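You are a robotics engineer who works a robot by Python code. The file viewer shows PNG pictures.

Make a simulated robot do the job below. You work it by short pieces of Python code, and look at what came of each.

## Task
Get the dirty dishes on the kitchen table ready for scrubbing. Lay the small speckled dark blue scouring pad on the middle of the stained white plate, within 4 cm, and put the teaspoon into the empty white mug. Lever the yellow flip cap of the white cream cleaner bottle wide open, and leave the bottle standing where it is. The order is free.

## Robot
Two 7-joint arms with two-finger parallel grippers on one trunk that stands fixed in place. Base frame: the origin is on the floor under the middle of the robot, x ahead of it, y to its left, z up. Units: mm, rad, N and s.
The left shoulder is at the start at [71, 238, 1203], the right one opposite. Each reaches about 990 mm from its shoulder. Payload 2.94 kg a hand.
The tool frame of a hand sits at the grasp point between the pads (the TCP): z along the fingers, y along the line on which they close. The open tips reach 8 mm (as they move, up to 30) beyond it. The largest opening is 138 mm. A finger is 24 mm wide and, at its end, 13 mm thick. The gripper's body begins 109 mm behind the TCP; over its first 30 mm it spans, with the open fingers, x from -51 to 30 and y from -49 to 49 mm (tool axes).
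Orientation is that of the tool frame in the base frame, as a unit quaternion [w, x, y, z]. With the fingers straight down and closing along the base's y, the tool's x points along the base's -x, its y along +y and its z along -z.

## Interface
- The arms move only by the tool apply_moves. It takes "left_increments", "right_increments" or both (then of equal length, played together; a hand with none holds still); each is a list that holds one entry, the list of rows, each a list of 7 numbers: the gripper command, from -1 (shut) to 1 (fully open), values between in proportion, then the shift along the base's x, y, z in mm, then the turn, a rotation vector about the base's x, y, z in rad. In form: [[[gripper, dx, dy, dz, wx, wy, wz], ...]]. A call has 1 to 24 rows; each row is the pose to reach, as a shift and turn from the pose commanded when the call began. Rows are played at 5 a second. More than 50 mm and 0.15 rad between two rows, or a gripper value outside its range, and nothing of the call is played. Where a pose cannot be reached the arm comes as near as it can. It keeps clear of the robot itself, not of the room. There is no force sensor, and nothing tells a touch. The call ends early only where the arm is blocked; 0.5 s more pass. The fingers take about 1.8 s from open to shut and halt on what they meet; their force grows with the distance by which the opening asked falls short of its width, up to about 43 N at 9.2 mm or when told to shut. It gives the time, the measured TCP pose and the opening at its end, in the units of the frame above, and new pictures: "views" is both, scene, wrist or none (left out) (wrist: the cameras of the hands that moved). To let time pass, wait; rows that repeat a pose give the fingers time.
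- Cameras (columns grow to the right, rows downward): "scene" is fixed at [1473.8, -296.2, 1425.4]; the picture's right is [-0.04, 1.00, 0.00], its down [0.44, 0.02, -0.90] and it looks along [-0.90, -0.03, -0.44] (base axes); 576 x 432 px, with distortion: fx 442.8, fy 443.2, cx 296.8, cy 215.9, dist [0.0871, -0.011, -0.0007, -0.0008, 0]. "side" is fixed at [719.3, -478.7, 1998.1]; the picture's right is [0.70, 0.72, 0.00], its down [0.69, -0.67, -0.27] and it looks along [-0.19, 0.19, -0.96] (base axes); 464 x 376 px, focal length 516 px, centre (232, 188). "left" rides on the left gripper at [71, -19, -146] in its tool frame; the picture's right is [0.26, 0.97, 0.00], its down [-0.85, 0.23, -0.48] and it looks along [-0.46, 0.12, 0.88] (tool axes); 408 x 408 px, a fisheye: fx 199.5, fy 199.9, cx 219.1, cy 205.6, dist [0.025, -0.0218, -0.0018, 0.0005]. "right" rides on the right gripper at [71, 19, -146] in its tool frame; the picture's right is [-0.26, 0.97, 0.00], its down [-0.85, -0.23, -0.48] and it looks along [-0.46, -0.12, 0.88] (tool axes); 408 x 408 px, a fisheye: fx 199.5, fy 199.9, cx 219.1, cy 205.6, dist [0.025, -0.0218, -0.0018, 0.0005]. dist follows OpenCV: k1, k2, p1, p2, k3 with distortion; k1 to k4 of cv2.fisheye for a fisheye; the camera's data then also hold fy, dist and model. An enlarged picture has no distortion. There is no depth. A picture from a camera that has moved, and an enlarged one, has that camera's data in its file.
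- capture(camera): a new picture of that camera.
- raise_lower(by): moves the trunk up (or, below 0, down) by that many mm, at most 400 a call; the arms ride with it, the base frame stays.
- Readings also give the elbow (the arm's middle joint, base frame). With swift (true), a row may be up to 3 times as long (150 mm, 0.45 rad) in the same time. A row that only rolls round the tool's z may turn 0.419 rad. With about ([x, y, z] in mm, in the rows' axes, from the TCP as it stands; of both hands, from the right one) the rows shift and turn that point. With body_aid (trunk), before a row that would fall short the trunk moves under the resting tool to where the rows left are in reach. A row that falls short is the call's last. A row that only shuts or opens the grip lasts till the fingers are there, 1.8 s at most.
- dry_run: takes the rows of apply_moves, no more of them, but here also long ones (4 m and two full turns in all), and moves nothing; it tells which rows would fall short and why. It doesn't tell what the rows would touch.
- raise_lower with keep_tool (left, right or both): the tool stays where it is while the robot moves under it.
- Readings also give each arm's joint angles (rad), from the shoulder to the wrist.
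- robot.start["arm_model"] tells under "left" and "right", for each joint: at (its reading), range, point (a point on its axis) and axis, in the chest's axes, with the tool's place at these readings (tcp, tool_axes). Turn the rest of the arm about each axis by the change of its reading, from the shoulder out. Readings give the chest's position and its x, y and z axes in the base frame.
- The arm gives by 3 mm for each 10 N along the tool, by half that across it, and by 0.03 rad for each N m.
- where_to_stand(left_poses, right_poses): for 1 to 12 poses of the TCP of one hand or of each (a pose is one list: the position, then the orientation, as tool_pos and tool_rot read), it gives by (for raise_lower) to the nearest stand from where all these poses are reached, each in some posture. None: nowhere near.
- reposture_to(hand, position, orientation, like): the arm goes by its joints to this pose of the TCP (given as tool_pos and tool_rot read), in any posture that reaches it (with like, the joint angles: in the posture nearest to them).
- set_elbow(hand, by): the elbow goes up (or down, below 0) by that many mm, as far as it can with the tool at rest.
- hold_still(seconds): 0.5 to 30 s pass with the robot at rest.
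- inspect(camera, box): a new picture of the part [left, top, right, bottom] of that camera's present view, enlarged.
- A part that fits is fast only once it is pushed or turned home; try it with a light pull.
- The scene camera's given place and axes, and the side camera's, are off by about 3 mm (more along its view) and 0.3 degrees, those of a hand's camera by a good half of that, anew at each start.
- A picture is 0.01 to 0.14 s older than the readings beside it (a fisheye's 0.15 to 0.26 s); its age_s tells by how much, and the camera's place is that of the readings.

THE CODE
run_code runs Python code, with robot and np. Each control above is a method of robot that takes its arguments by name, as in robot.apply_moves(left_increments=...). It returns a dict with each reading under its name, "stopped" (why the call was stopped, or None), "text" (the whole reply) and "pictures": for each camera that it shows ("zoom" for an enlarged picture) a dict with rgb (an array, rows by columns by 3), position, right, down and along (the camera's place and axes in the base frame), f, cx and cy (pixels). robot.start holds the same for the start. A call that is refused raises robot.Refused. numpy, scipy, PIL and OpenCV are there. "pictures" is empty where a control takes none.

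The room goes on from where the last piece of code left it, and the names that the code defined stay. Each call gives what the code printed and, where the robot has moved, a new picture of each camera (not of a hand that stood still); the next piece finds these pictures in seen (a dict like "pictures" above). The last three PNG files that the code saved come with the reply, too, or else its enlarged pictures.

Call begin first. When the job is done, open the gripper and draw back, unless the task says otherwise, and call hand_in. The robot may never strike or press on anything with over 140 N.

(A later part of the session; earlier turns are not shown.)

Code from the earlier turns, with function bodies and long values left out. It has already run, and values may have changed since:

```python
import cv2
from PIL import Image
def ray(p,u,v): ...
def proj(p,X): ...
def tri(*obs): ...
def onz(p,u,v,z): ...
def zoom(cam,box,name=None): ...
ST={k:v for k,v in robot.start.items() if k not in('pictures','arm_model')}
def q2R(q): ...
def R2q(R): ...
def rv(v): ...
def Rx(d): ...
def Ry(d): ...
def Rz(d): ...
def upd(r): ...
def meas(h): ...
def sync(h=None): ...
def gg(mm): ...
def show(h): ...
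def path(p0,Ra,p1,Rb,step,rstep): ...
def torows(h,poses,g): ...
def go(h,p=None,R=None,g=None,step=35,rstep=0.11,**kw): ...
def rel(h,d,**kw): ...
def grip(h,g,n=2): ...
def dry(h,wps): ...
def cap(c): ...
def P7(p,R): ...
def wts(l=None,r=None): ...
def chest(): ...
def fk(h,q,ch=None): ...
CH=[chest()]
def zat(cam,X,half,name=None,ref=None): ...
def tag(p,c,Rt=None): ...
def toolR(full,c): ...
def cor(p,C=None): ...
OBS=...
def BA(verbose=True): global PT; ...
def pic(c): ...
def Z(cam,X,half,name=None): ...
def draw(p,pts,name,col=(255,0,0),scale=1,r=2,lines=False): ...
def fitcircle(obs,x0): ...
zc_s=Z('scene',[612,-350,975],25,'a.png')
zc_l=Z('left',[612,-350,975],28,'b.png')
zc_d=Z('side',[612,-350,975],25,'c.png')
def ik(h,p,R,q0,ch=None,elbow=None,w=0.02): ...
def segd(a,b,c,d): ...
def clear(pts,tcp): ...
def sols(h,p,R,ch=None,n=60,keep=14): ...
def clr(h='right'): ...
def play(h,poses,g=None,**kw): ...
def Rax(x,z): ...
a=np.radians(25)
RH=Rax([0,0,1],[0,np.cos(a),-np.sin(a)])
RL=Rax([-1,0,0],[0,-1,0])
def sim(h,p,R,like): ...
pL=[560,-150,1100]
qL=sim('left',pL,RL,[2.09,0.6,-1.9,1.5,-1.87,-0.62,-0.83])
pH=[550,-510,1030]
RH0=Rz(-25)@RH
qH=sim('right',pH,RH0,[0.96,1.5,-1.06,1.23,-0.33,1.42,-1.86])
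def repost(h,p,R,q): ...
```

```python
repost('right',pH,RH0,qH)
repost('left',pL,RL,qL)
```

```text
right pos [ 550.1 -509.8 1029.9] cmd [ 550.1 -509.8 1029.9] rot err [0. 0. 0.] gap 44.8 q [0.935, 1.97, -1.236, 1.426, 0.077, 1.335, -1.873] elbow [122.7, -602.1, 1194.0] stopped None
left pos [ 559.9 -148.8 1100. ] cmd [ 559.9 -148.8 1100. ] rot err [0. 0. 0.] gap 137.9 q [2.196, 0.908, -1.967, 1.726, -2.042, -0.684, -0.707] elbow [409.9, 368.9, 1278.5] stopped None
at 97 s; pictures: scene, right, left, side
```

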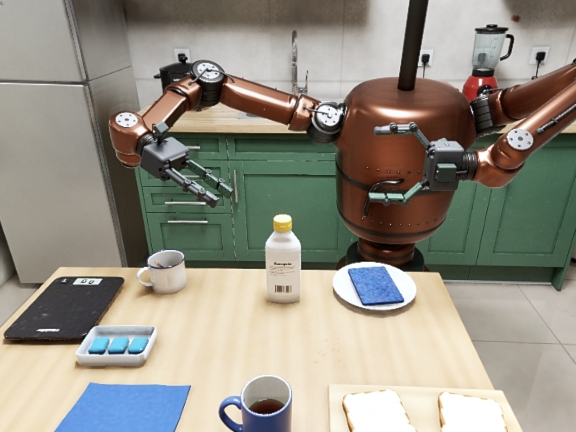

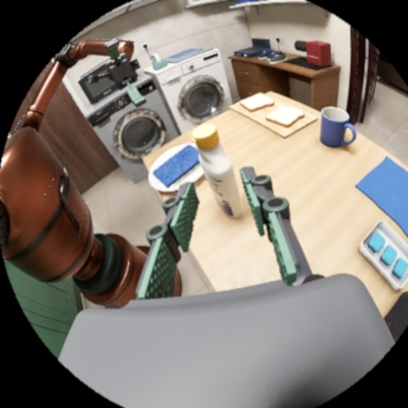

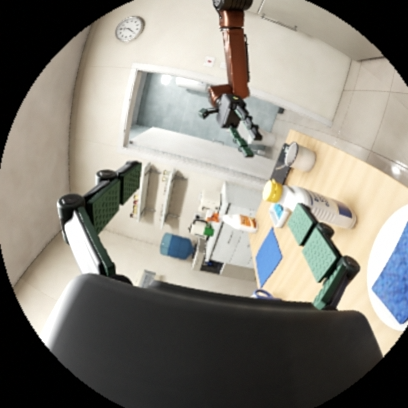

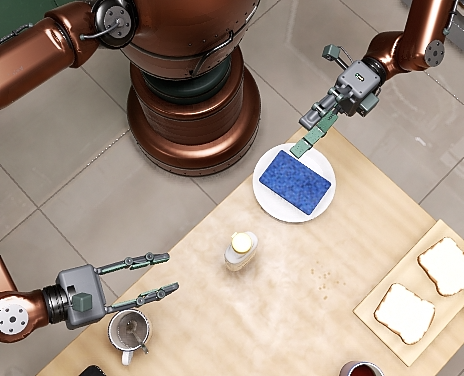

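```python
zr0=Z('right',[608,-350,900],60)
dry('right',[([608,-460,960],RH),([608,-352,895],RH)])
go('right',[606,-460,960],RH,g=gg(90),step=20,rstep=0.08)
go('left',[565,-230,1040],RL,g=gg(100),step=20)
zr1=Z('right',[608,-350,890],95,'a.png')
zr2=Z('right',[605,-350,985],34,'b.png')
zl1=Z('left',[605,-350,985],34,'c.png')
```

```text
every row is in reach
right pos [ 607.2 -459.1  960.2] cmd [ 606. -460.  960.] rot err [ 0.004  0.001 -0.001] gap 90.0 q [1.101, 1.438, -1.159, 0.873, -0.291, 1.773, -1.901] elbow [274.6, -579.6, 1075.4] stopped None
left pos [ 566.  -231.2 1039.9] cmd [ 565. -230. 1040.] rot err [ 0.    -0.004  0.001] gap 100.0 q [2.044, 0.691, -1.868, 1.585, -1.981, -0.609, -0.852] elbow [455.4, 306.4, 1219.4] stopped None
at 101 s; pictures: scene, right, left, side, a.png, b.png, c.png
```

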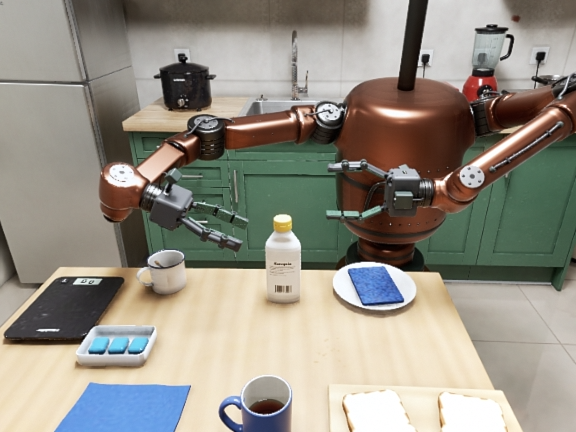

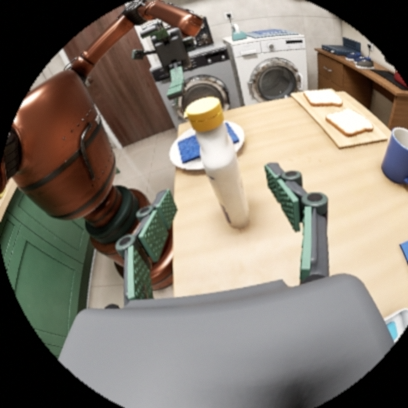

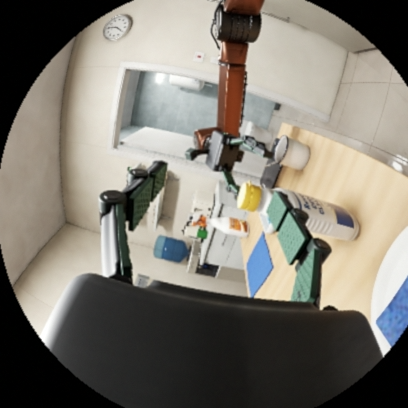

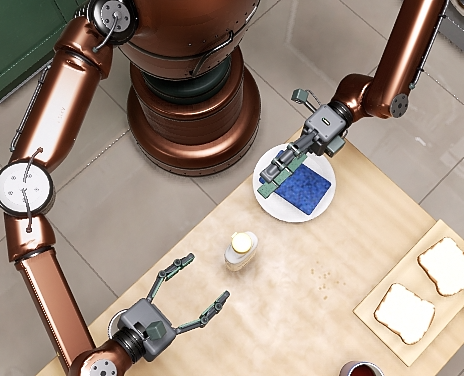

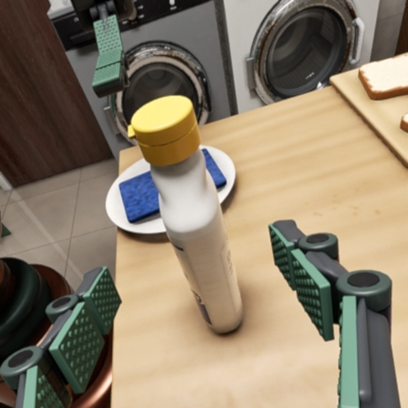

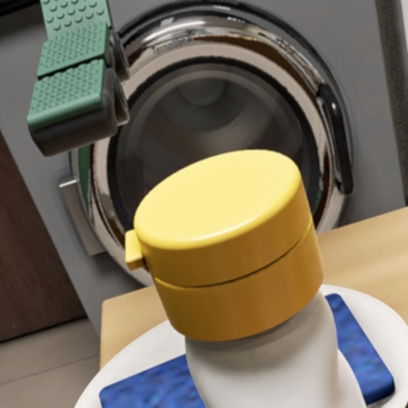

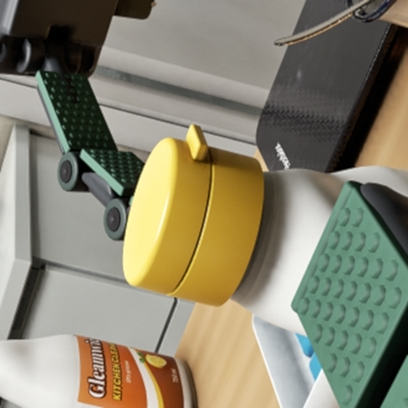

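```python
def crop(p,c,h,s):
    u,v=c;im=p['rgb'][max(0,v-h):v+h,max(0,u-h):u+h]
    im=cv2.resize(im,None,fx=s,fy=s,interpolation=cv2.INTER_CUBIC);im=np.ascontiguousarray(im)
    for k in range(-h,h,10):
        cv2.putText(im,str(u+k),((k+h)*s,10),0,0.35,(255,0,0),1);cv2.putText(im,str(v+k),(0,(k+h)*s+8),0,0.35,(255,0,0),1)
        cv2.line(im,((k+h)*s+s//2,0),((k+h)*s+s//2,16),(255,0,0));cv2.line(im,(0,(k+h)*s+s//2),(25,(k+h)*s+s//2),(255,0,0))
    return im
Image.fromarray(np.vstack([np.hstack([crop(zr2,(140,250),40,6),crop(zl1,(200,145),40,6)]),np.hstack([crop(zc_l,(135,185),40,6),crop(zc_d,(160,95),40,6)])])).save('a.png')
obs=[(zc_s,190,113),(zc_s,396,113),(zc_s,294,67),(zc_d,140,160),(zc_d,320,160),(zc_d,230,70),(zc_l,107,208),(zr2,134,225),(zr2,255,150),(zr2,300,175),(zr2,200,162),(zl1,124,262),(zl1,168,138),(zl1,131,200)]
CAP,f=fitcircle(obs,[612,-350,995,20]);print(CAP,f.round(1))
# seam circle
obs=[(zc_s,190,168),(zc_s,398,162),(zc_s,294,206),(zr2,153,275),(zr2,200,287),(zr2,270,265),(zr2,313,220),(zl1,212,180),(zl1,200,240),(zl1,174,292),(zc_l,200,184),(zc_l,275,220)]
SEAM,f=fitcircle(obs,[612,-350,985,20]);print(SEAM,f.round(1))
obs=[(zc_s,191,230),(zc_s,398,225),(zc_s,294,270),(zr2,173,326),(zr2,210,341),(zr2,280,325),(zr2,324,275),(zl1,264,190),(zl1,250,255),(zl1,222,305)]
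COL,f=fitcircle(obs,[612,-350,975,20]);print(COL,f.round(1))
zb_d=Z('side',[608,-350,900],35);zb_s=Z('scene',[608,-350,890],65)
def ring(z,a,b,yaw,c=(608,-349.5),n=2.8):
    t=np.linspace(0,2*np.pi,48);x=a*np.sign(np.cos(t))*np.abs(np.cos(t))**(2/n);y=b*np.sign(np.sin(t))*np.abs(np.sin(t))**(2/n)
    return (Rz(yaw)@np.array([x,y,0*x])).T+[c[0],c[1],z]
pts=np.vstack([ring(785,22,38,0),ring(935,22,38,0)])
Image.fromarray(np.hstack([draw(zb_d,pts,None,r=1)[:376],draw(zb_s,pts,None,r=1)[40:416],draw(zr1,pts,None,r=1)[:376]])).save('b.png')
```

```text
[ 609.953 -353.813  995.652   19.677] [-4.1  4.1 -1.9 -2.3  2.   3.3  2.8  1.8 -5.3 -0.9 -4.3  1.5 -1.8  5.2]
[ 608.974 -352.768  985.022   20.516] [-3.   2.5  1.   1.   1.7  1.2 -0.6 -5.5 -4.5  0.   5.4  0.7]
[ 609.187 -353.27   973.424   22.351] [-4.2  1.9  2.7  0.1  2.3  2.6 -2.2 -1.8 -1.1 -0.2]
at 101 s; pictures: a.png, b.png
```

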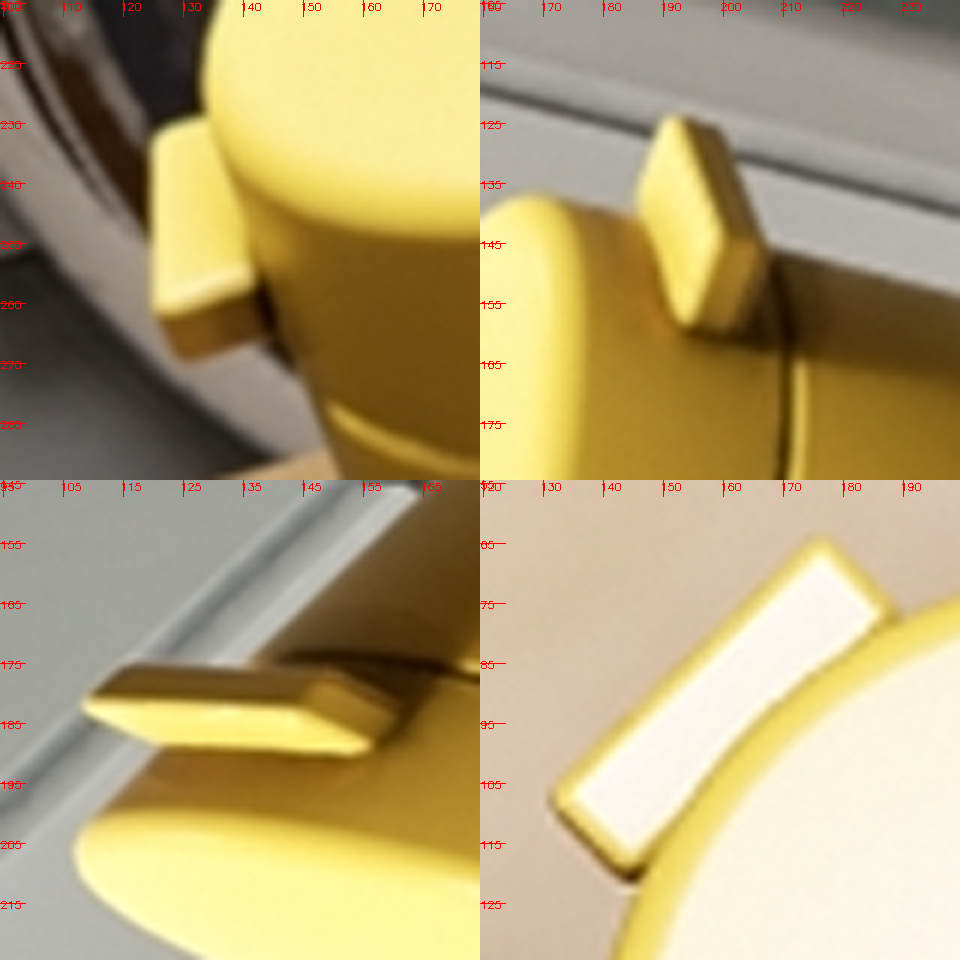

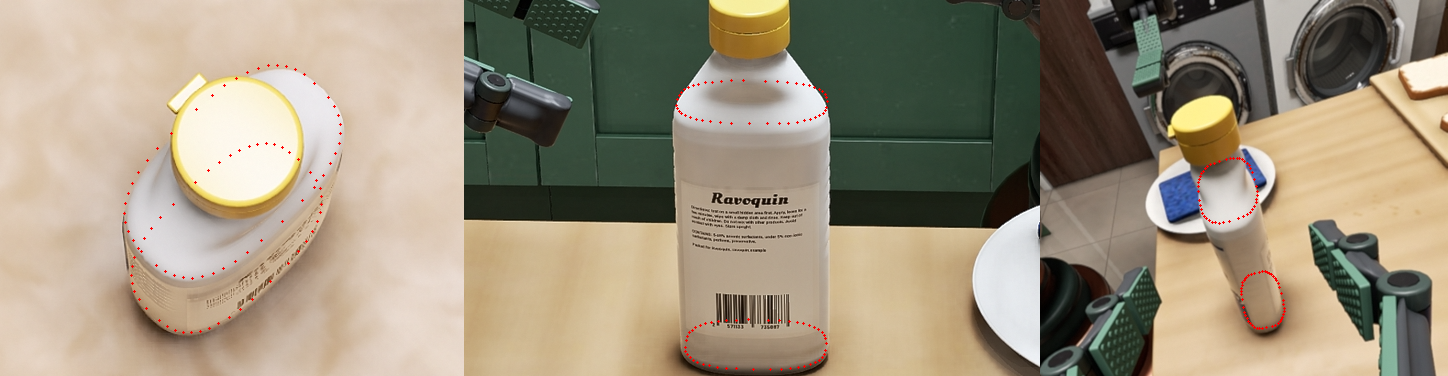

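```python
OBS['lipA']=[(zr2,125,261),(zl1,191.5,123.5),(zc_l,108,182),(zc_d,131,107)]
OBS['lipB']=[(zr2,124.5,232),(zl1,199.5,144.5),(zc_l,144.5,182),(zc_d,176,64)]
OBS['lipAb']=[(zr2,130,269.5),(zl1,198.5,126),(zc_l,115,175.5)]
OBS['lipBb']=[(zl1,207,147),(zc_l,151,175.5)]
OBS['captop']=[(zc_s,293.5,113),(zc_d,230,160),(zr2,217,198),(zl1,149,211)]
BA()
RH=Rz(-1)@Rax([0,0,1],[0,np.cos(a),-np.sin(a)])
go('right',[607.5,-420,924],RH,step=15)
go('right',[608.5,-357,894],RH,step=12)
za=Z('side',[608,-360,900],45,'a.png');zb=Z('right',[608,-350,900],95,'b.png');zc=Z('scene',[608,-360,900],65,'c.png')
```

```text
scene [3.714 4.594 0.45 ] [ 0.103 -0.224 -0.308]
side [-2.386 -0.163  0.949] [ 0.046  0.092 -0.166]
left [-1.24   1.871  2.292] [ 0.288 -0.215 -0.364]
right [ 3.428  0.287 -2.837] [-0.17   0.     0.641]
A [ 713.096 -155.562  787.21 ] [0.3 0.6 0.9 1. ]
B [696.016 -59.241 786.903] [0.4 1.  1.8 0.1]
C [843.42  -33.326 787.42 ] [0.3 1.2 0.8 0.5]
D [ 860.511 -131.418  787.548] [0.6 1.2 0.2 0.5]
st1 [ 750.264 -249.514  781.763] [0.2 1.7 0.4 0.7 0.5 0.3 0.3 1.3 0.2]
st2 [ 744.231 -225.895  781.315] [0.2 2.5 0.3 1.1 0.7 0.6 1.3]
send [ 819.903 -359.074  782.057] [0.6 0.2 0.7 1.5 0.9 2.5 0.4]
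stip [ 793.872 -221.86   791.929] [0.8 0.1 1.2 1.1 3.7 1.1 1.4]
neck [ 800.615 -267.811  793.122] [0.9 0.2 1.  0.9 0.6 0.9 0.9]
board [ 876.396 -250.288  788.91 ] [0.2 2.4 0.3 1.1 0.8]
st3 [ 813.221 -272.039  781.271] [1.1 0.6 0.1]
st4 [ 822.201 -216.865  780.35 ] [0.7 0.7 0.4]
lipA [ 585.275 -354.514  989.473] [0.5 0.4 0.1 0.1]
lipB [ 585.217 -340.823  989.273] [0.5 0.4 0.3 0.2]
lipAb [ 585.503 -354.863  987.347] [0.4 0.5 0.1]
lipBb [ 586.995 -344.256  986.179] [0.3 0.3]
captop [ 608.837 -347.935  993.471] [0.  0.2 0.2 0.3]
right pos [ 608.1 -419.4  923.9] cmd [ 607.5 -420.   924. ] rot err [ 0.007  0.003 -0.004] gap 90.0 q [1.016, 1.457, -1.127, 1.058, -0.283, 1.597, -1.899] elbow [260.1, -587.8, 1069.6] stopped None
right pos [ 608.2 -358.7  894.6] cmd [ 608.5 -357.   894. ] rot err [ 0.007  0.003 -0.004] gap 90.0 q [0.963, 1.442, -1.096, 1.237, -0.3, 1.412, -1.871] elbow [254.4, -589.0, 1053.8] stopped None
at 103 s; pictures: scene, right, side, a.png, b.png, c.png
```

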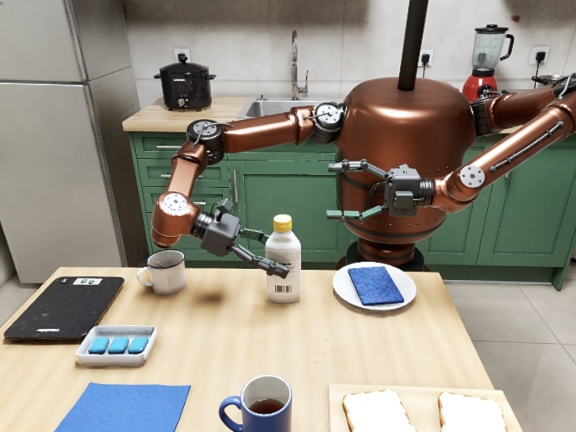

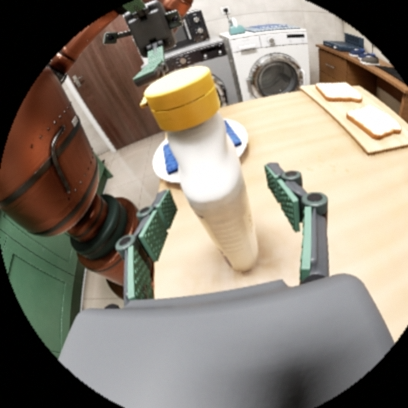

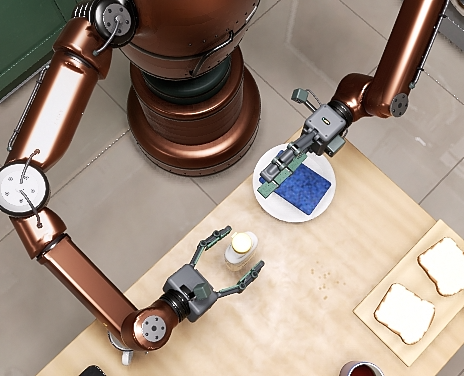

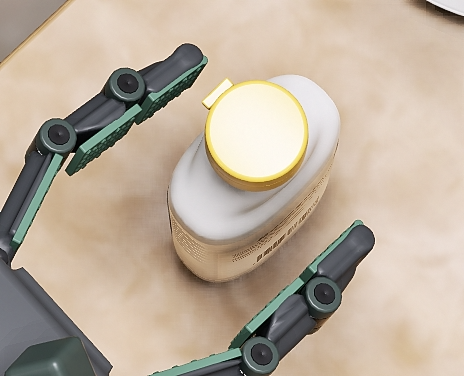

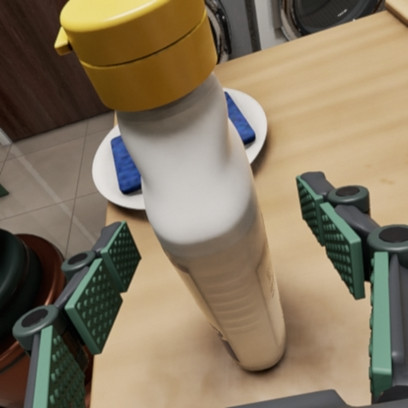

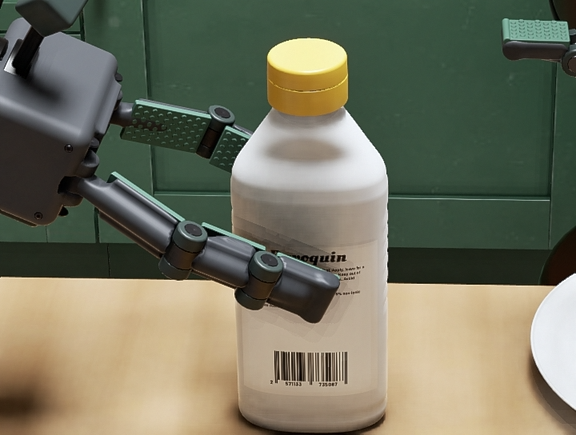

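```python
go('right',[608.8,-355,894],RH,g=gg(56));grip('right',gg(56),1)
for gmm in (48,44,40):
    grip('right',gg(gmm),2)
    if ST['right_finger_gap']-gmm>1.0: break
za=Z('side',[608,-360,900],45,'a.png');zb=Z('right',[608,-350,900],95,'b.png')
```

```text
right pos [ 609.4 -356.6  894.8] cmd [ 608.8 -355.   894. ] rot err [ 0.006  0.005 -0.003] gap 55.7 q [0.965, 1.44, -1.096, 1.243, -0.302, 1.407, -1.866] elbow [254.4, -589.0, 1053.8] stopped None
right pos [ 609.4 -356.6  894.8] cmd [ 608.8 -355.   894. ] rot err [ 0.006  0.005 -0.003] gap 55.7 q [0.965, 1.44, -1.096, 1.243, -0.302, 1.407, -1.866] elbow [256.5, -586.7, 1057.7] stopped None
right pos [ 609.  -355.1  895.7] cmd [ 608.8 -355.   894. ] rot err [ 0.005  0.006 -0.   ] gap 47.7 q [0.963, 1.442, -1.094, 1.246, -0.3, 1.407, -1.866] elbow [257.2, -589.5, 1060.0] stopped None
right pos [ 609.4 -355.5  894.7] cmd [ 608.8 -355.   894. ] rot err [-0.001  0.005 -0.004] gap 44.7 q [0.969, 1.442, -1.096, 1.244, -0.307, 1.407, -1.862] elbow [256.6, -585.4, 1057.7] stopped None
right pos [ 609.  -355.4  894.7] cmd [ 608.8 -355.   894. ] rot err [-0.001  0.003 -0.006] gap 44.7 q [0.967, 1.443, -1.096, 1.248, -0.307, 1.403, -1.862] elbow [257.4, -586.9, 1060.9] stopped None
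at 107 s; pictures: scene, right, side, a.png, b.png
```

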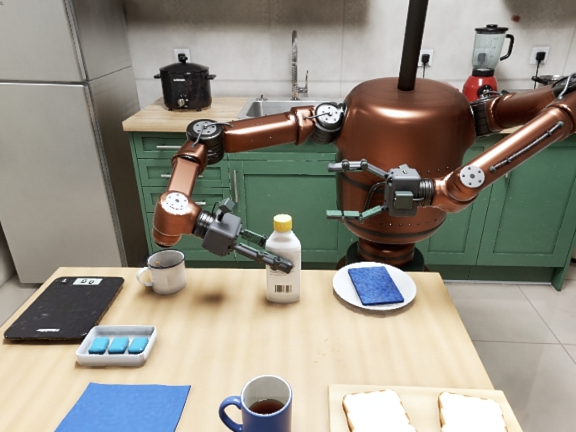

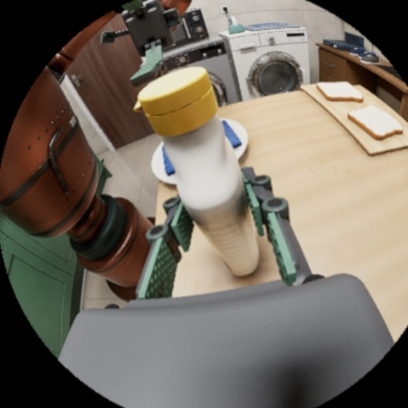

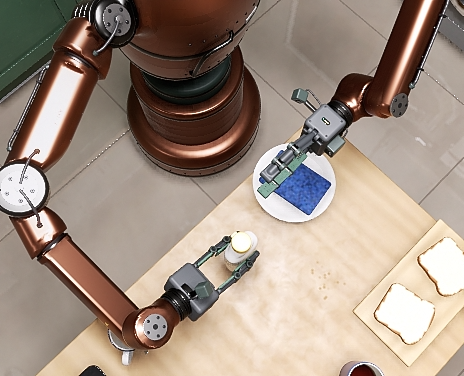

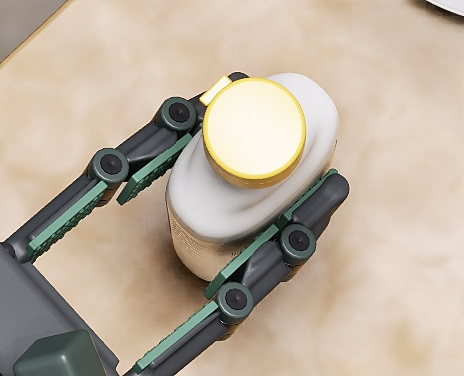

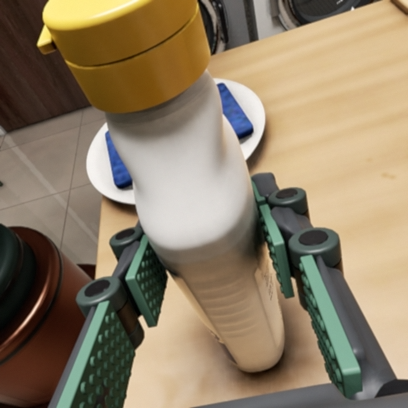

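```python
RL=Rz(-0.5)@Rax([-1,0,0],[0,-1,0])
dry('left',[([567,-338,1031],RL),([576,-338,1031],RL),([577,-338,1045],RL),([590,-338,1065],RL),([640,-338,1065],RL)])
go('left',[565,-290,1031],RL,step=15)
go('left',[567,-339,1031],RL,step=10)
def views(X=[590,-348,988],hr=50,hl=30):
    global vr,vl,vd,vs
    vr=Z('right',X,hr);vl=Z('left',X,hl);vs=Z('scene',X,30)
    Image.fromarray(cv2.resize(vr['rgb'],None,fx=1.6,fy=1.6,interpolation=cv2.INTER_CUBIC)).save('a.png')
    Image.fromarray(cv2.resize(vl['rgb'],None,fx=1.6,fy=1.6,interpolation=cv2.INTER_CUBIC)).save('b.png')
    Image.fromarray(vs['rgb']).save('c.png')
views()
```

```text
every row is in reach
left pos [ 566.2 -289.5 1031.1] cmd [ 565. -290. 1031.] rot err [ 0.003 -0.004  0.002] gap 100.0 q [2.042, 0.545, -1.84, 1.459, -1.948, -0.581, -0.853] elbow [465.7, 248.2, 1203.7] stopped None
left pos [ 567.  -341.1 1030.6] cmd [ 567. -339. 1031.] rot err [ 0.003 -0.003  0.   ] gap 100.0 q [2.044, 0.426, -1.813, 1.342, -1.946, -0.552, -0.822] elbow [468.5, 204.2, 1194.5] stopped None
at 110 s; pictures: scene, left, side, a.png, b.png, c.png
```

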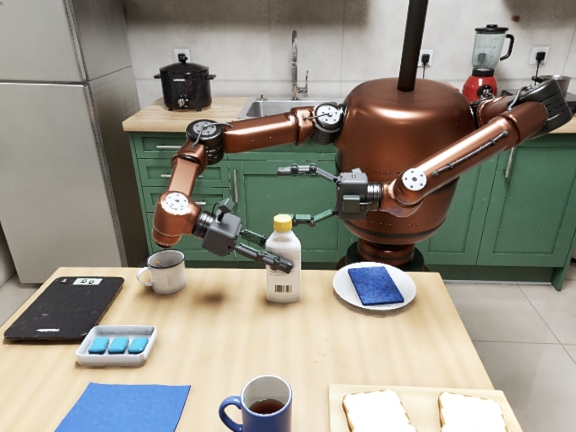

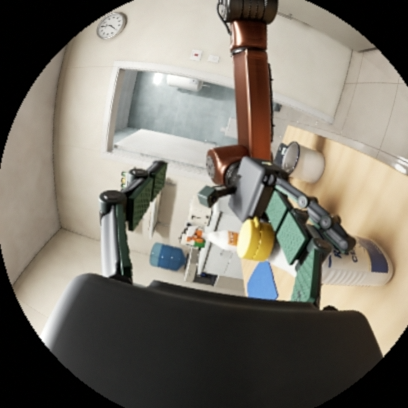

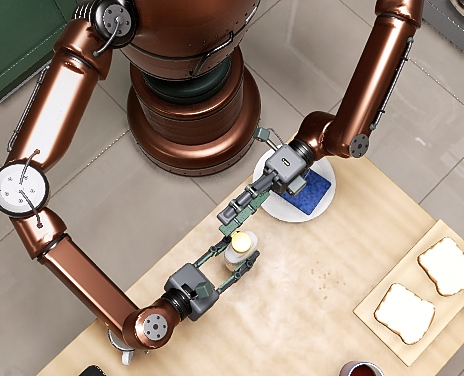

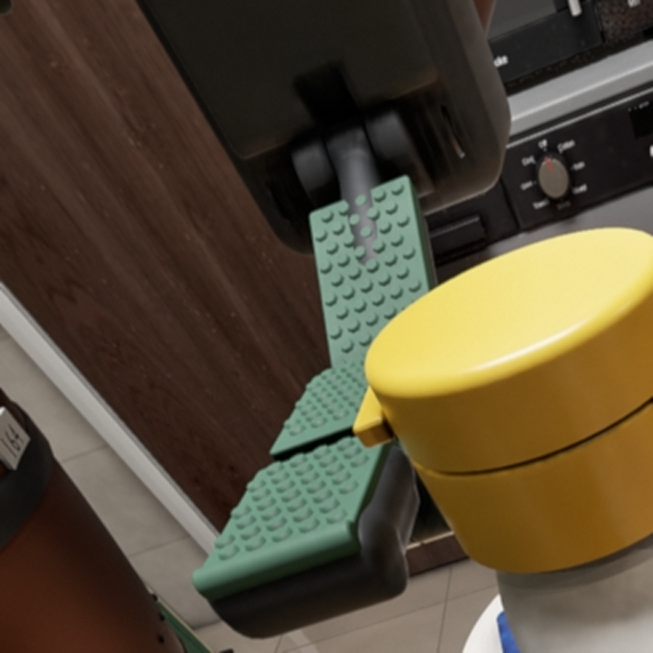

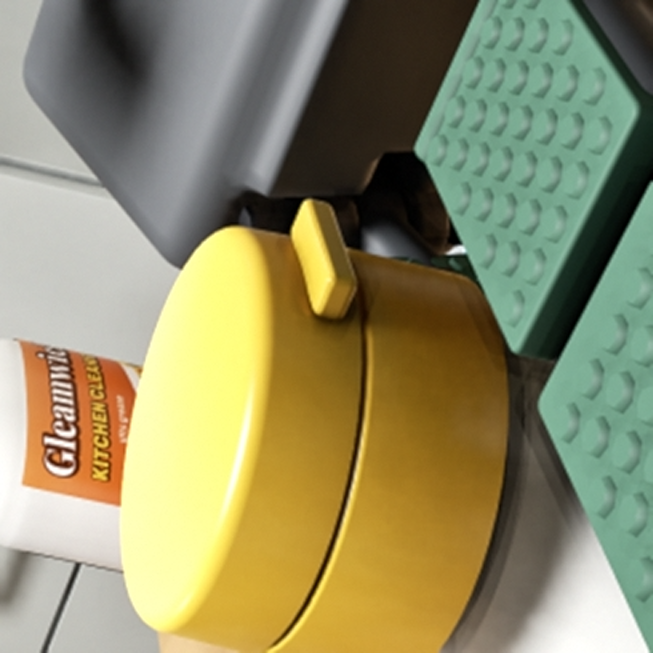

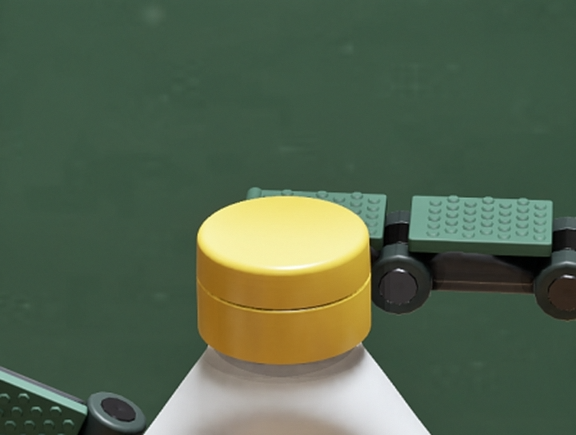

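```python
def T(a,b):
    f=lambda x:(np.array(x)+.5)/1.6-.5
    return tri((cor(vr),*f(a)),(cor(vl),*f(b)))
print('lipA top',T((353,430),(307,199)))
print('lipA bot',T((365,447),(331,203)))
print('pad tip corner',T((349,523),(414,152)))
p,R=meas('left')
f=lambda x:(np.array(x)+.5)/1.6-.5
for uv in [(349,523),(194,577),(273,454)]: print(onz(cor(vr),*f(uv),980.5))
for uv in [(414,152),(512,350),(638,108),(539,402)]: print(onz(cor(vl),*f(uv),980.5))
obs=[(vr,*f(x)) for x in [(414,467),(480,473),(560,453),(650,402)]]+[(vl,*f(x)) for x in [(363,300),(360,430),(330,560),(275,648)]]+[(vs,198,278),(vs,285,309),(vs,371,276)]
print(fitcircle(obs,[608,-348,985,20]))
```

```text
lipA top (array([ 583.288, -353.67 ,  990.051]), array([1.368, 1.368]))
lipA bot (array([ 583.298, -353.732,  987.765]), array([1.505, 1.505]))
pad tip corner (array([ 577.102, -356.709,  981.107]), array([0.914, 0.914]))
[ 577.207 -354.818  980.5  ]
[ 552.391 -354.768  980.5  ]
[ 556.098 -319.425  980.5  ]
[ 576.979 -358.549  980.5  ]
[ 575.329 -325.287  980.5  ]
[ 552.811 -324.622  980.5  ]
[ 574.853 -318.09   980.5  ]
(array([ 607.337, -347.571,  984.879,   19.874]), array([-0.702, -1.595, -0.676,  0.646,  2.001,  0.516, -0.342, -2.128,  0.736,  1.193,  0.352]))
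at 110 s; pictures: none, as the robot has not moved
```

```python
go('left',[573,-339,1032.5],RL,step=3)
go('left',[577,-339,1033],RL,step=2);show('right')
views()
```

```text
left pos [ 573.4 -341.1 1033.8] cmd [ 573.  -339.  1032.5] rot err [ 0.003 -0.004  0.002] gap 100.0 q [2.051, 0.419, -1.82, 1.319, -1.958, -0.564, -0.796] elbow [468.1, 203.0, 1200.2] stopped None
left pos [ 577.1 -340.3 1033.8] cmd [ 577. -339. 1033.] rot err [ 0.003 -0.001  0.002] gap 100.0 q [2.054, 0.417, -1.826, 1.309, -1.965, -0.569, -0.782] elbow [465.7, 201.7, 1198.0] stopped None
right pos [ 609.  -355.2  894.7] cmd [ 608.8 -355.   894. ] rot err [ 0.002  0.006 -0.005] gap 44.7 q [0.969, 1.447, -1.094, 1.251, -0.305, 1.405, -1.857] elbow [257.6, -587.2, 1057.7] stopped None
at 112 s; pictures: scene, left, side, a.png, b.png, c.png
```

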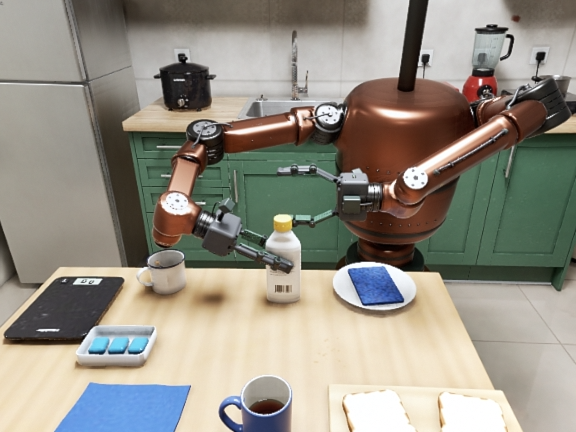

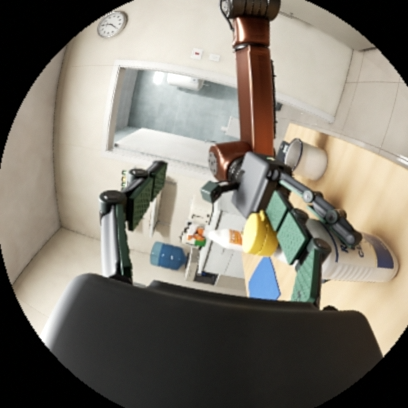

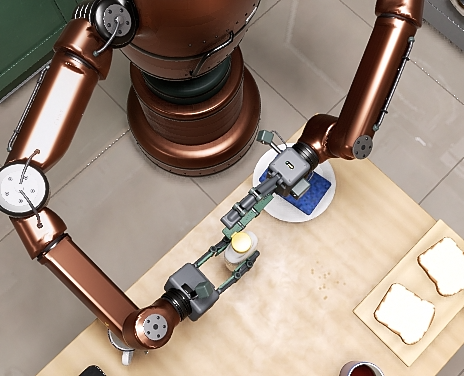

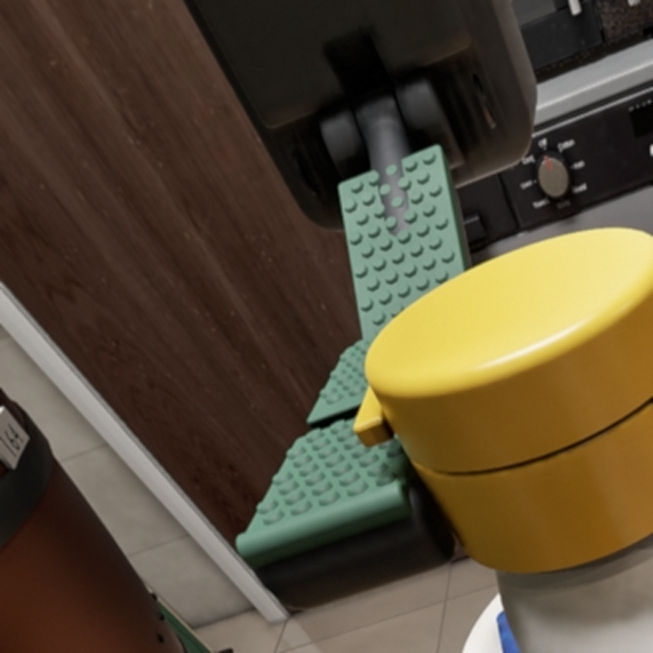

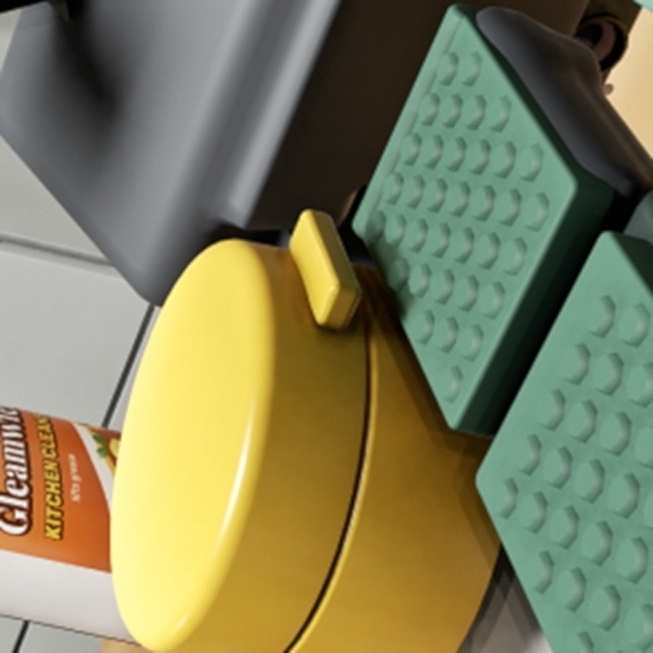

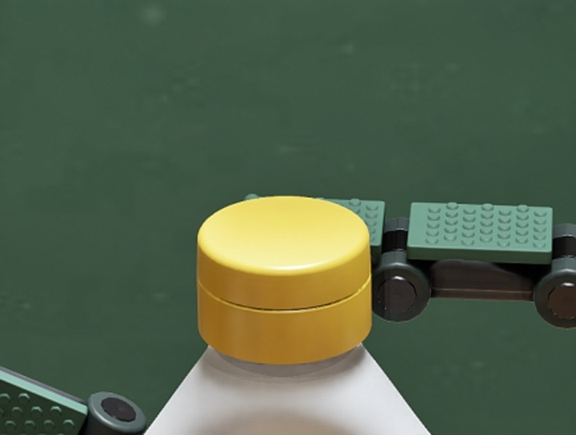

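```python
go('left',[578,-339,1036],RL,step=2)
go('left',[578.5,-339,1043],RL,step=1.5);show('right')
views()
```

```text
left pos [ 578.3 -340.4 1035.7] cmd [ 578. -339. 1036.] rot err [-0.    -0.001 -0.001] gap 100.0 q [2.059, 0.419, -1.827, 1.307, -1.967, -0.571, -0.773] elbow [464.4, 201.9, 1200.5] stopped None
left pos [ 579.9 -340.4 1039.9] cmd [ 578.5 -339.  1043. ] rot err [0.006 0.004 0.002] gap 100.8 q [2.072, 0.421, -1.831, 1.306, -1.972, -0.571, -0.752] elbow [464.3, 202.4, 1205.9] stopped None
right pos [ 608.5 -356.7  897.6] cmd [ 608.8 -355.   894. ] rot err [ 0.002  0.013 -0.001] gap 44.7 q [0.974, 1.445, -1.096, 1.246, -0.305, 1.412, -1.848] elbow [257.5, -586.7, 1058.2] stopped None
at 114 s; pictures: scene, left, side, a.png, b.png, c.png
```

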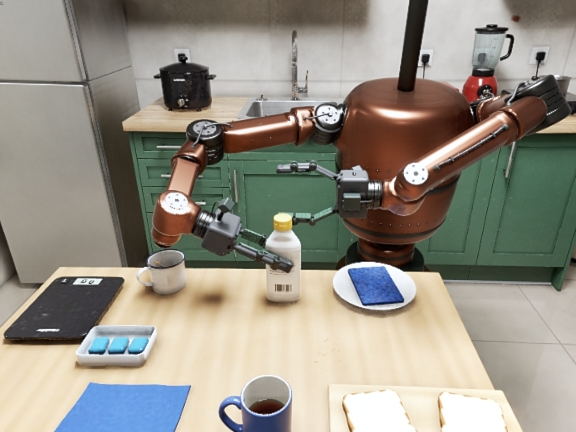

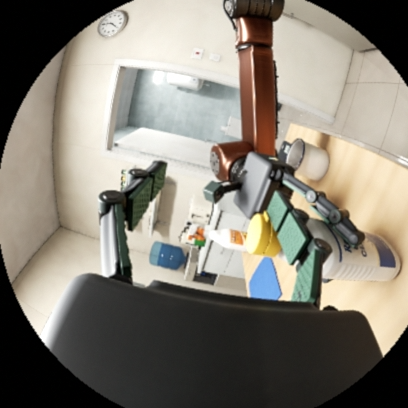

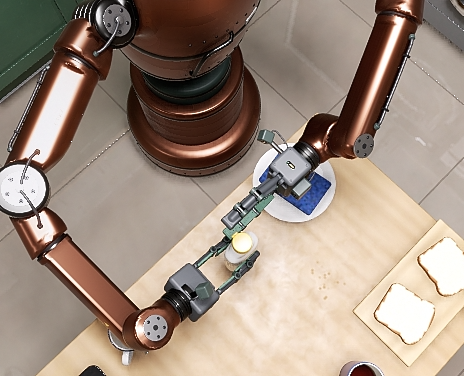

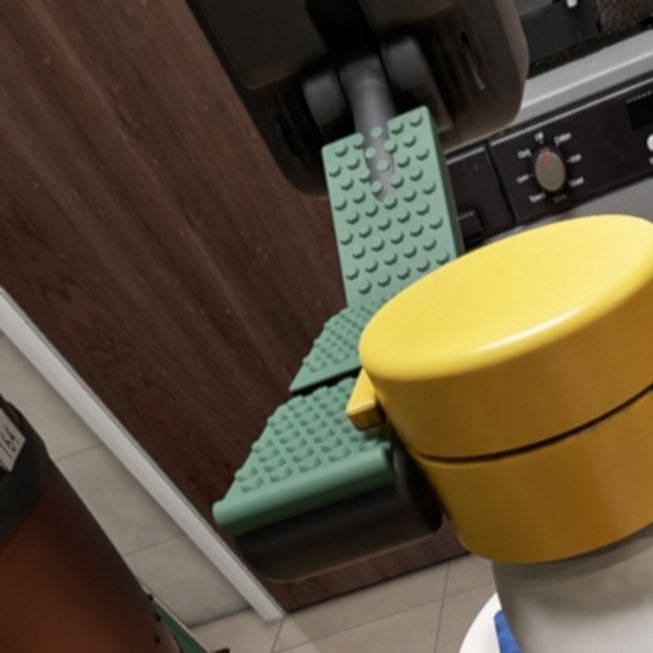

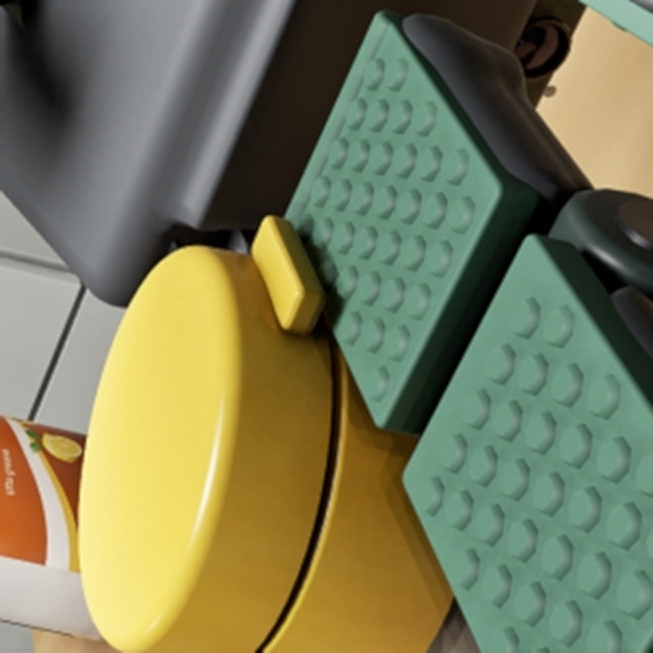

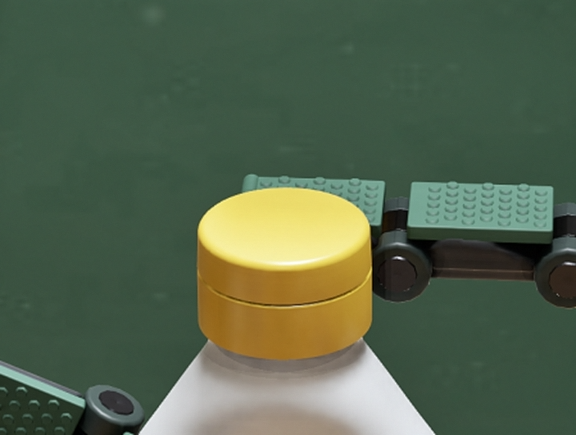

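```python
go('right',[608.8,-355,892],RH,step=1)
go('left',[579.5,-339,1046],RL,step=1.5);show('right')
views()
```

```text
right pos [ 608.9 -356.3  894.9] cmd [ 608.8 -355.   892. ] rot err [ 0.002  0.007 -0.002] gap 44.7 q [0.969, 1.443, -1.094, 1.246, -0.305, 1.407, -1.857] elbow [259.5, -588.2, 1056.3] stopped None
left pos [ 579.8 -339.7 1047. ] cmd [ 579.5 -339.  1046. ] rot err [0.003 0.003 0.   ] gap 100.0 q [2.079, 0.422, -1.829, 1.304, -1.972, -0.572, -0.744] elbow [464.5, 201.5, 1208.5] stopped None
right pos [ 609.3 -356.2  895. ] cmd [ 608.8 -355.   892. ] rot err [ 0.     0.013 -0.003] gap 44.7 q [0.97, 1.443, -1.096, 1.246, -0.305, 1.408, -1.854] elbow [259.5, -588.2, 1056.3] stopped None
at 116 s; pictures: scene, left, side, a.png, b.png, c.png
```

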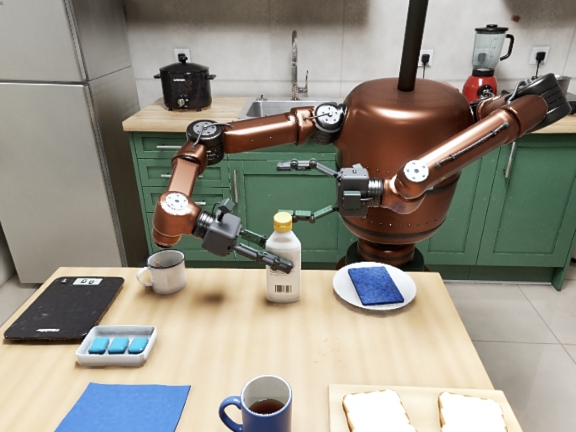

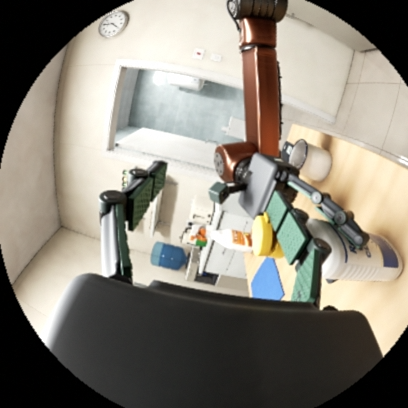

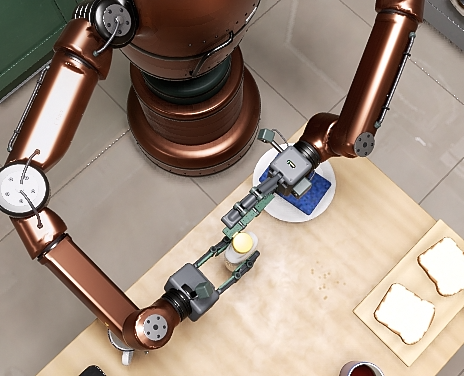

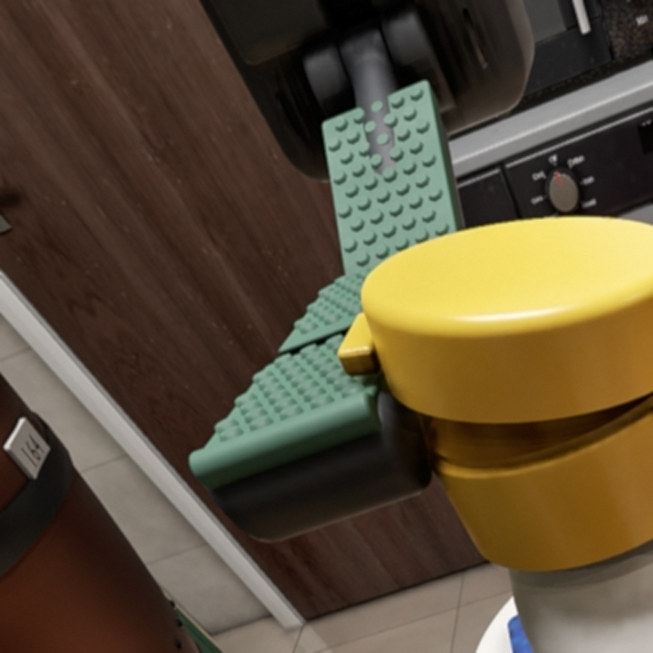

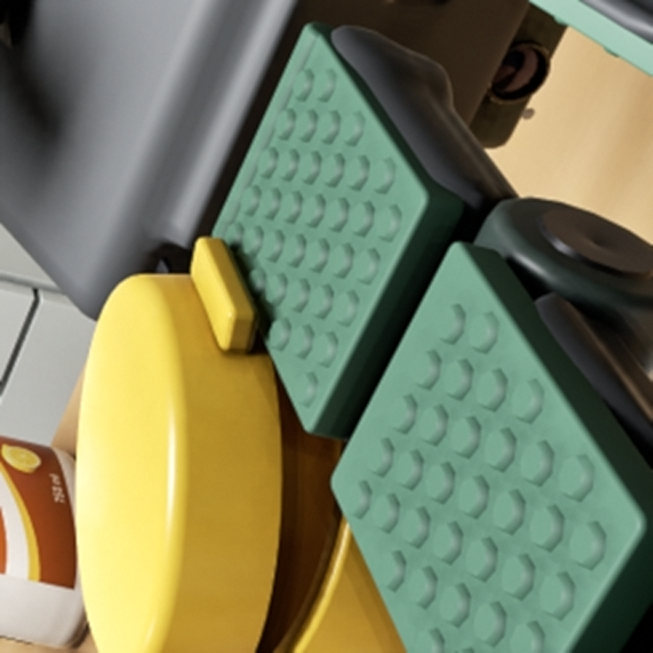

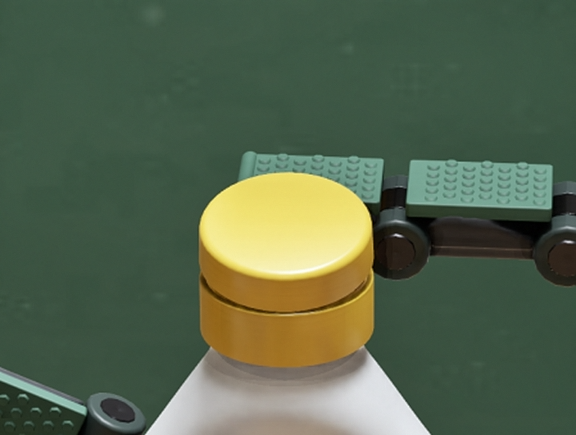

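```python
go('right',[608.8,-355,894],RH,g=gg(43.2),step=1)
H=np.array([628.,985.])
def Epose(r,phi): 
    return (np.array([H[0]-r*np.cos(np.radians(phi))-10.5,-339,H[1]+r*np.sin(np.radians(phi))+50]),RL)
play('left',[Epose(r,phi) for r,phi in [(39.5,21),(39.3,25),(39.2,30),(39,35),(38.8,40),(38.4,45),(38,50),(37.5,55),(37,60)]])
views([605,-348,1000],hr=70,hl=40)
```

```text
right pos [ 609.  -356.   894.7] cmd [ 608.8 -355.   894. ] rot err [ 0.002  0.005 -0.003] gap 44.7 q [0.963, 1.447, -1.091, 1.255, -0.302, 1.4, -1.861] elbow [258.4, -590.0, 1057.9] stopped None
left pos [ 598.7 -338.8 1066.8] cmd [ 599.    -339.    1067.043] rot err [ 0.003 -0.004  0.002] gap 100.0 q [2.124, 0.415, -1.857, 1.239, -2.012, -0.607, -0.642] elbow [456.7, 195.7, 1221.3] stopped None
at 118 s; pictures: scene, left, side, a.png, b.png, c.png
```

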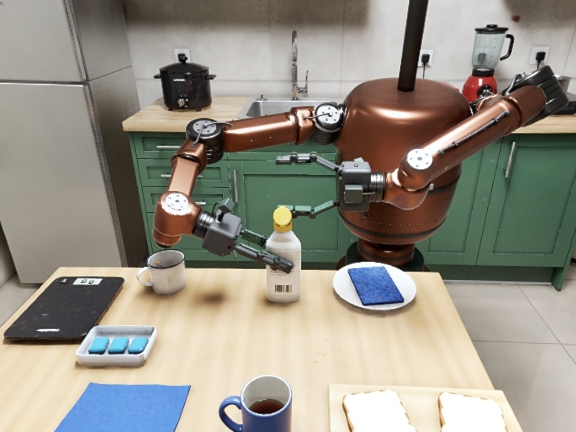

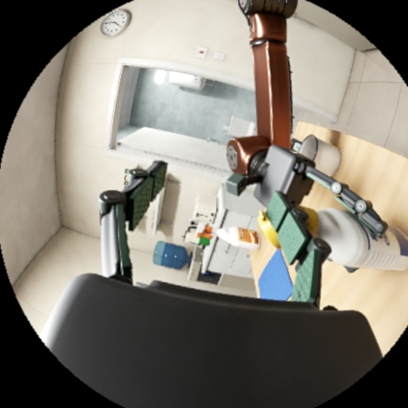

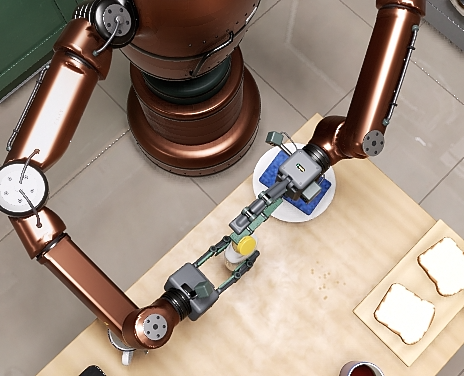

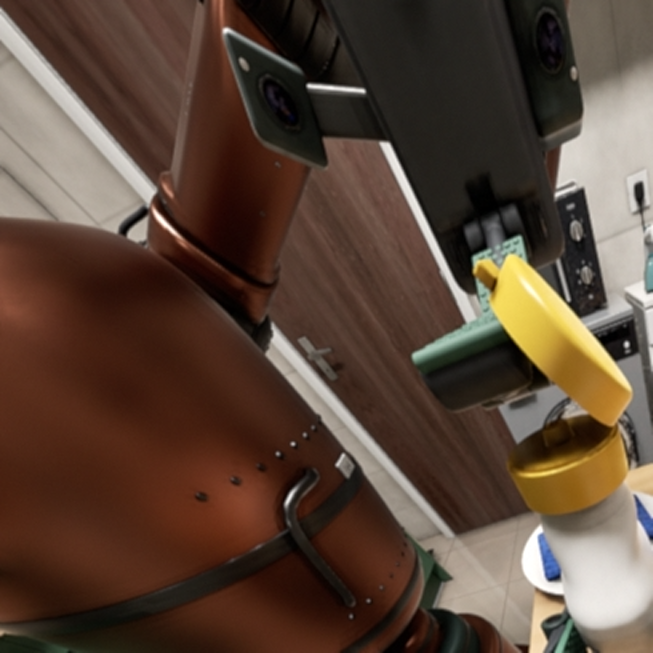

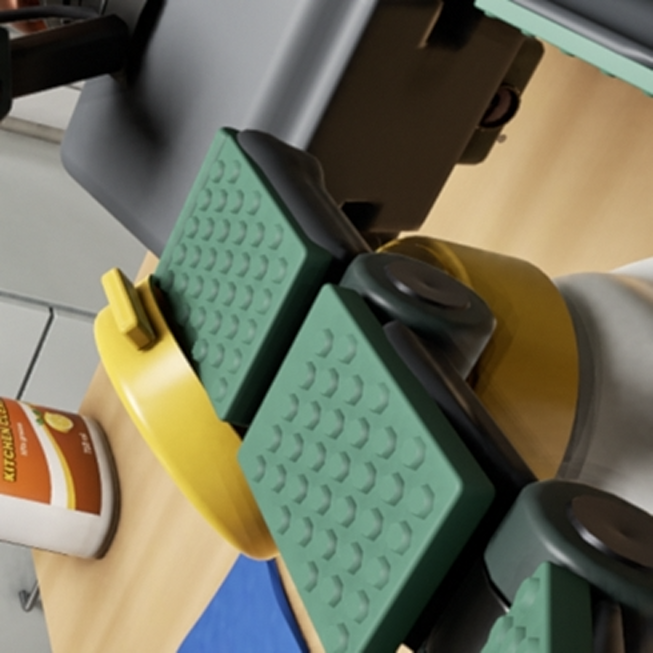

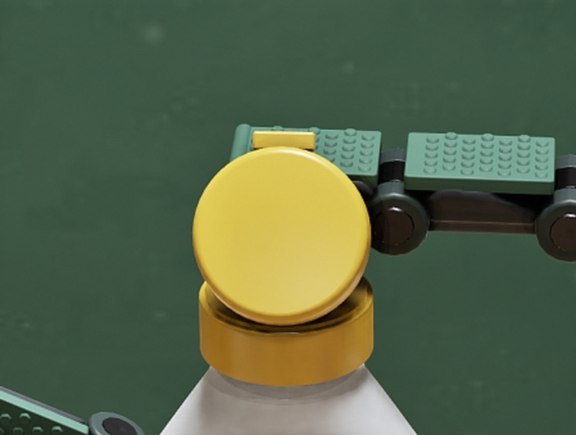

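```python
go('left',[616,-339,1068],RL,step=3.5)
go('left',[626,-339,1067],RL,step=2.5);show('right')
views([625,-348,1000],hr=70,hl=45)
```

```text
left pos [ 616.6 -339.  1068.5] cmd [ 616. -339. 1068.] rot err [ 0.003 -0.001  0.002] gap 100.0 q [2.128, 0.393, -1.878, 1.169, -2.046, -0.644, -0.579] elbow [457.7, 186.6, 1220.9] stopped None
left pos [ 625.5 -340.7 1067.2] cmd [ 626. -339. 1067.] rot err [ 0.003 -0.003  0.   ] gap 100.0 q [2.124, 0.375, -1.89, 1.127, -2.063, -0.663, -0.548] elbow [458.0, 184.2, 1218.5] stopped None
right pos [ 608.5 -355.9  894.6] cmd [ 608.8 -355.   894. ] rot err [ 0.002  0.005 -0.003] gap 44.7 q [0.984, 1.456, -1.124, 1.258, -0.288, 1.396, -1.871] elbow [257.2, -586.3, 1063.2] stopped None
at 121 s; pictures: scene, left, side, a.png, b.png, c.png
```

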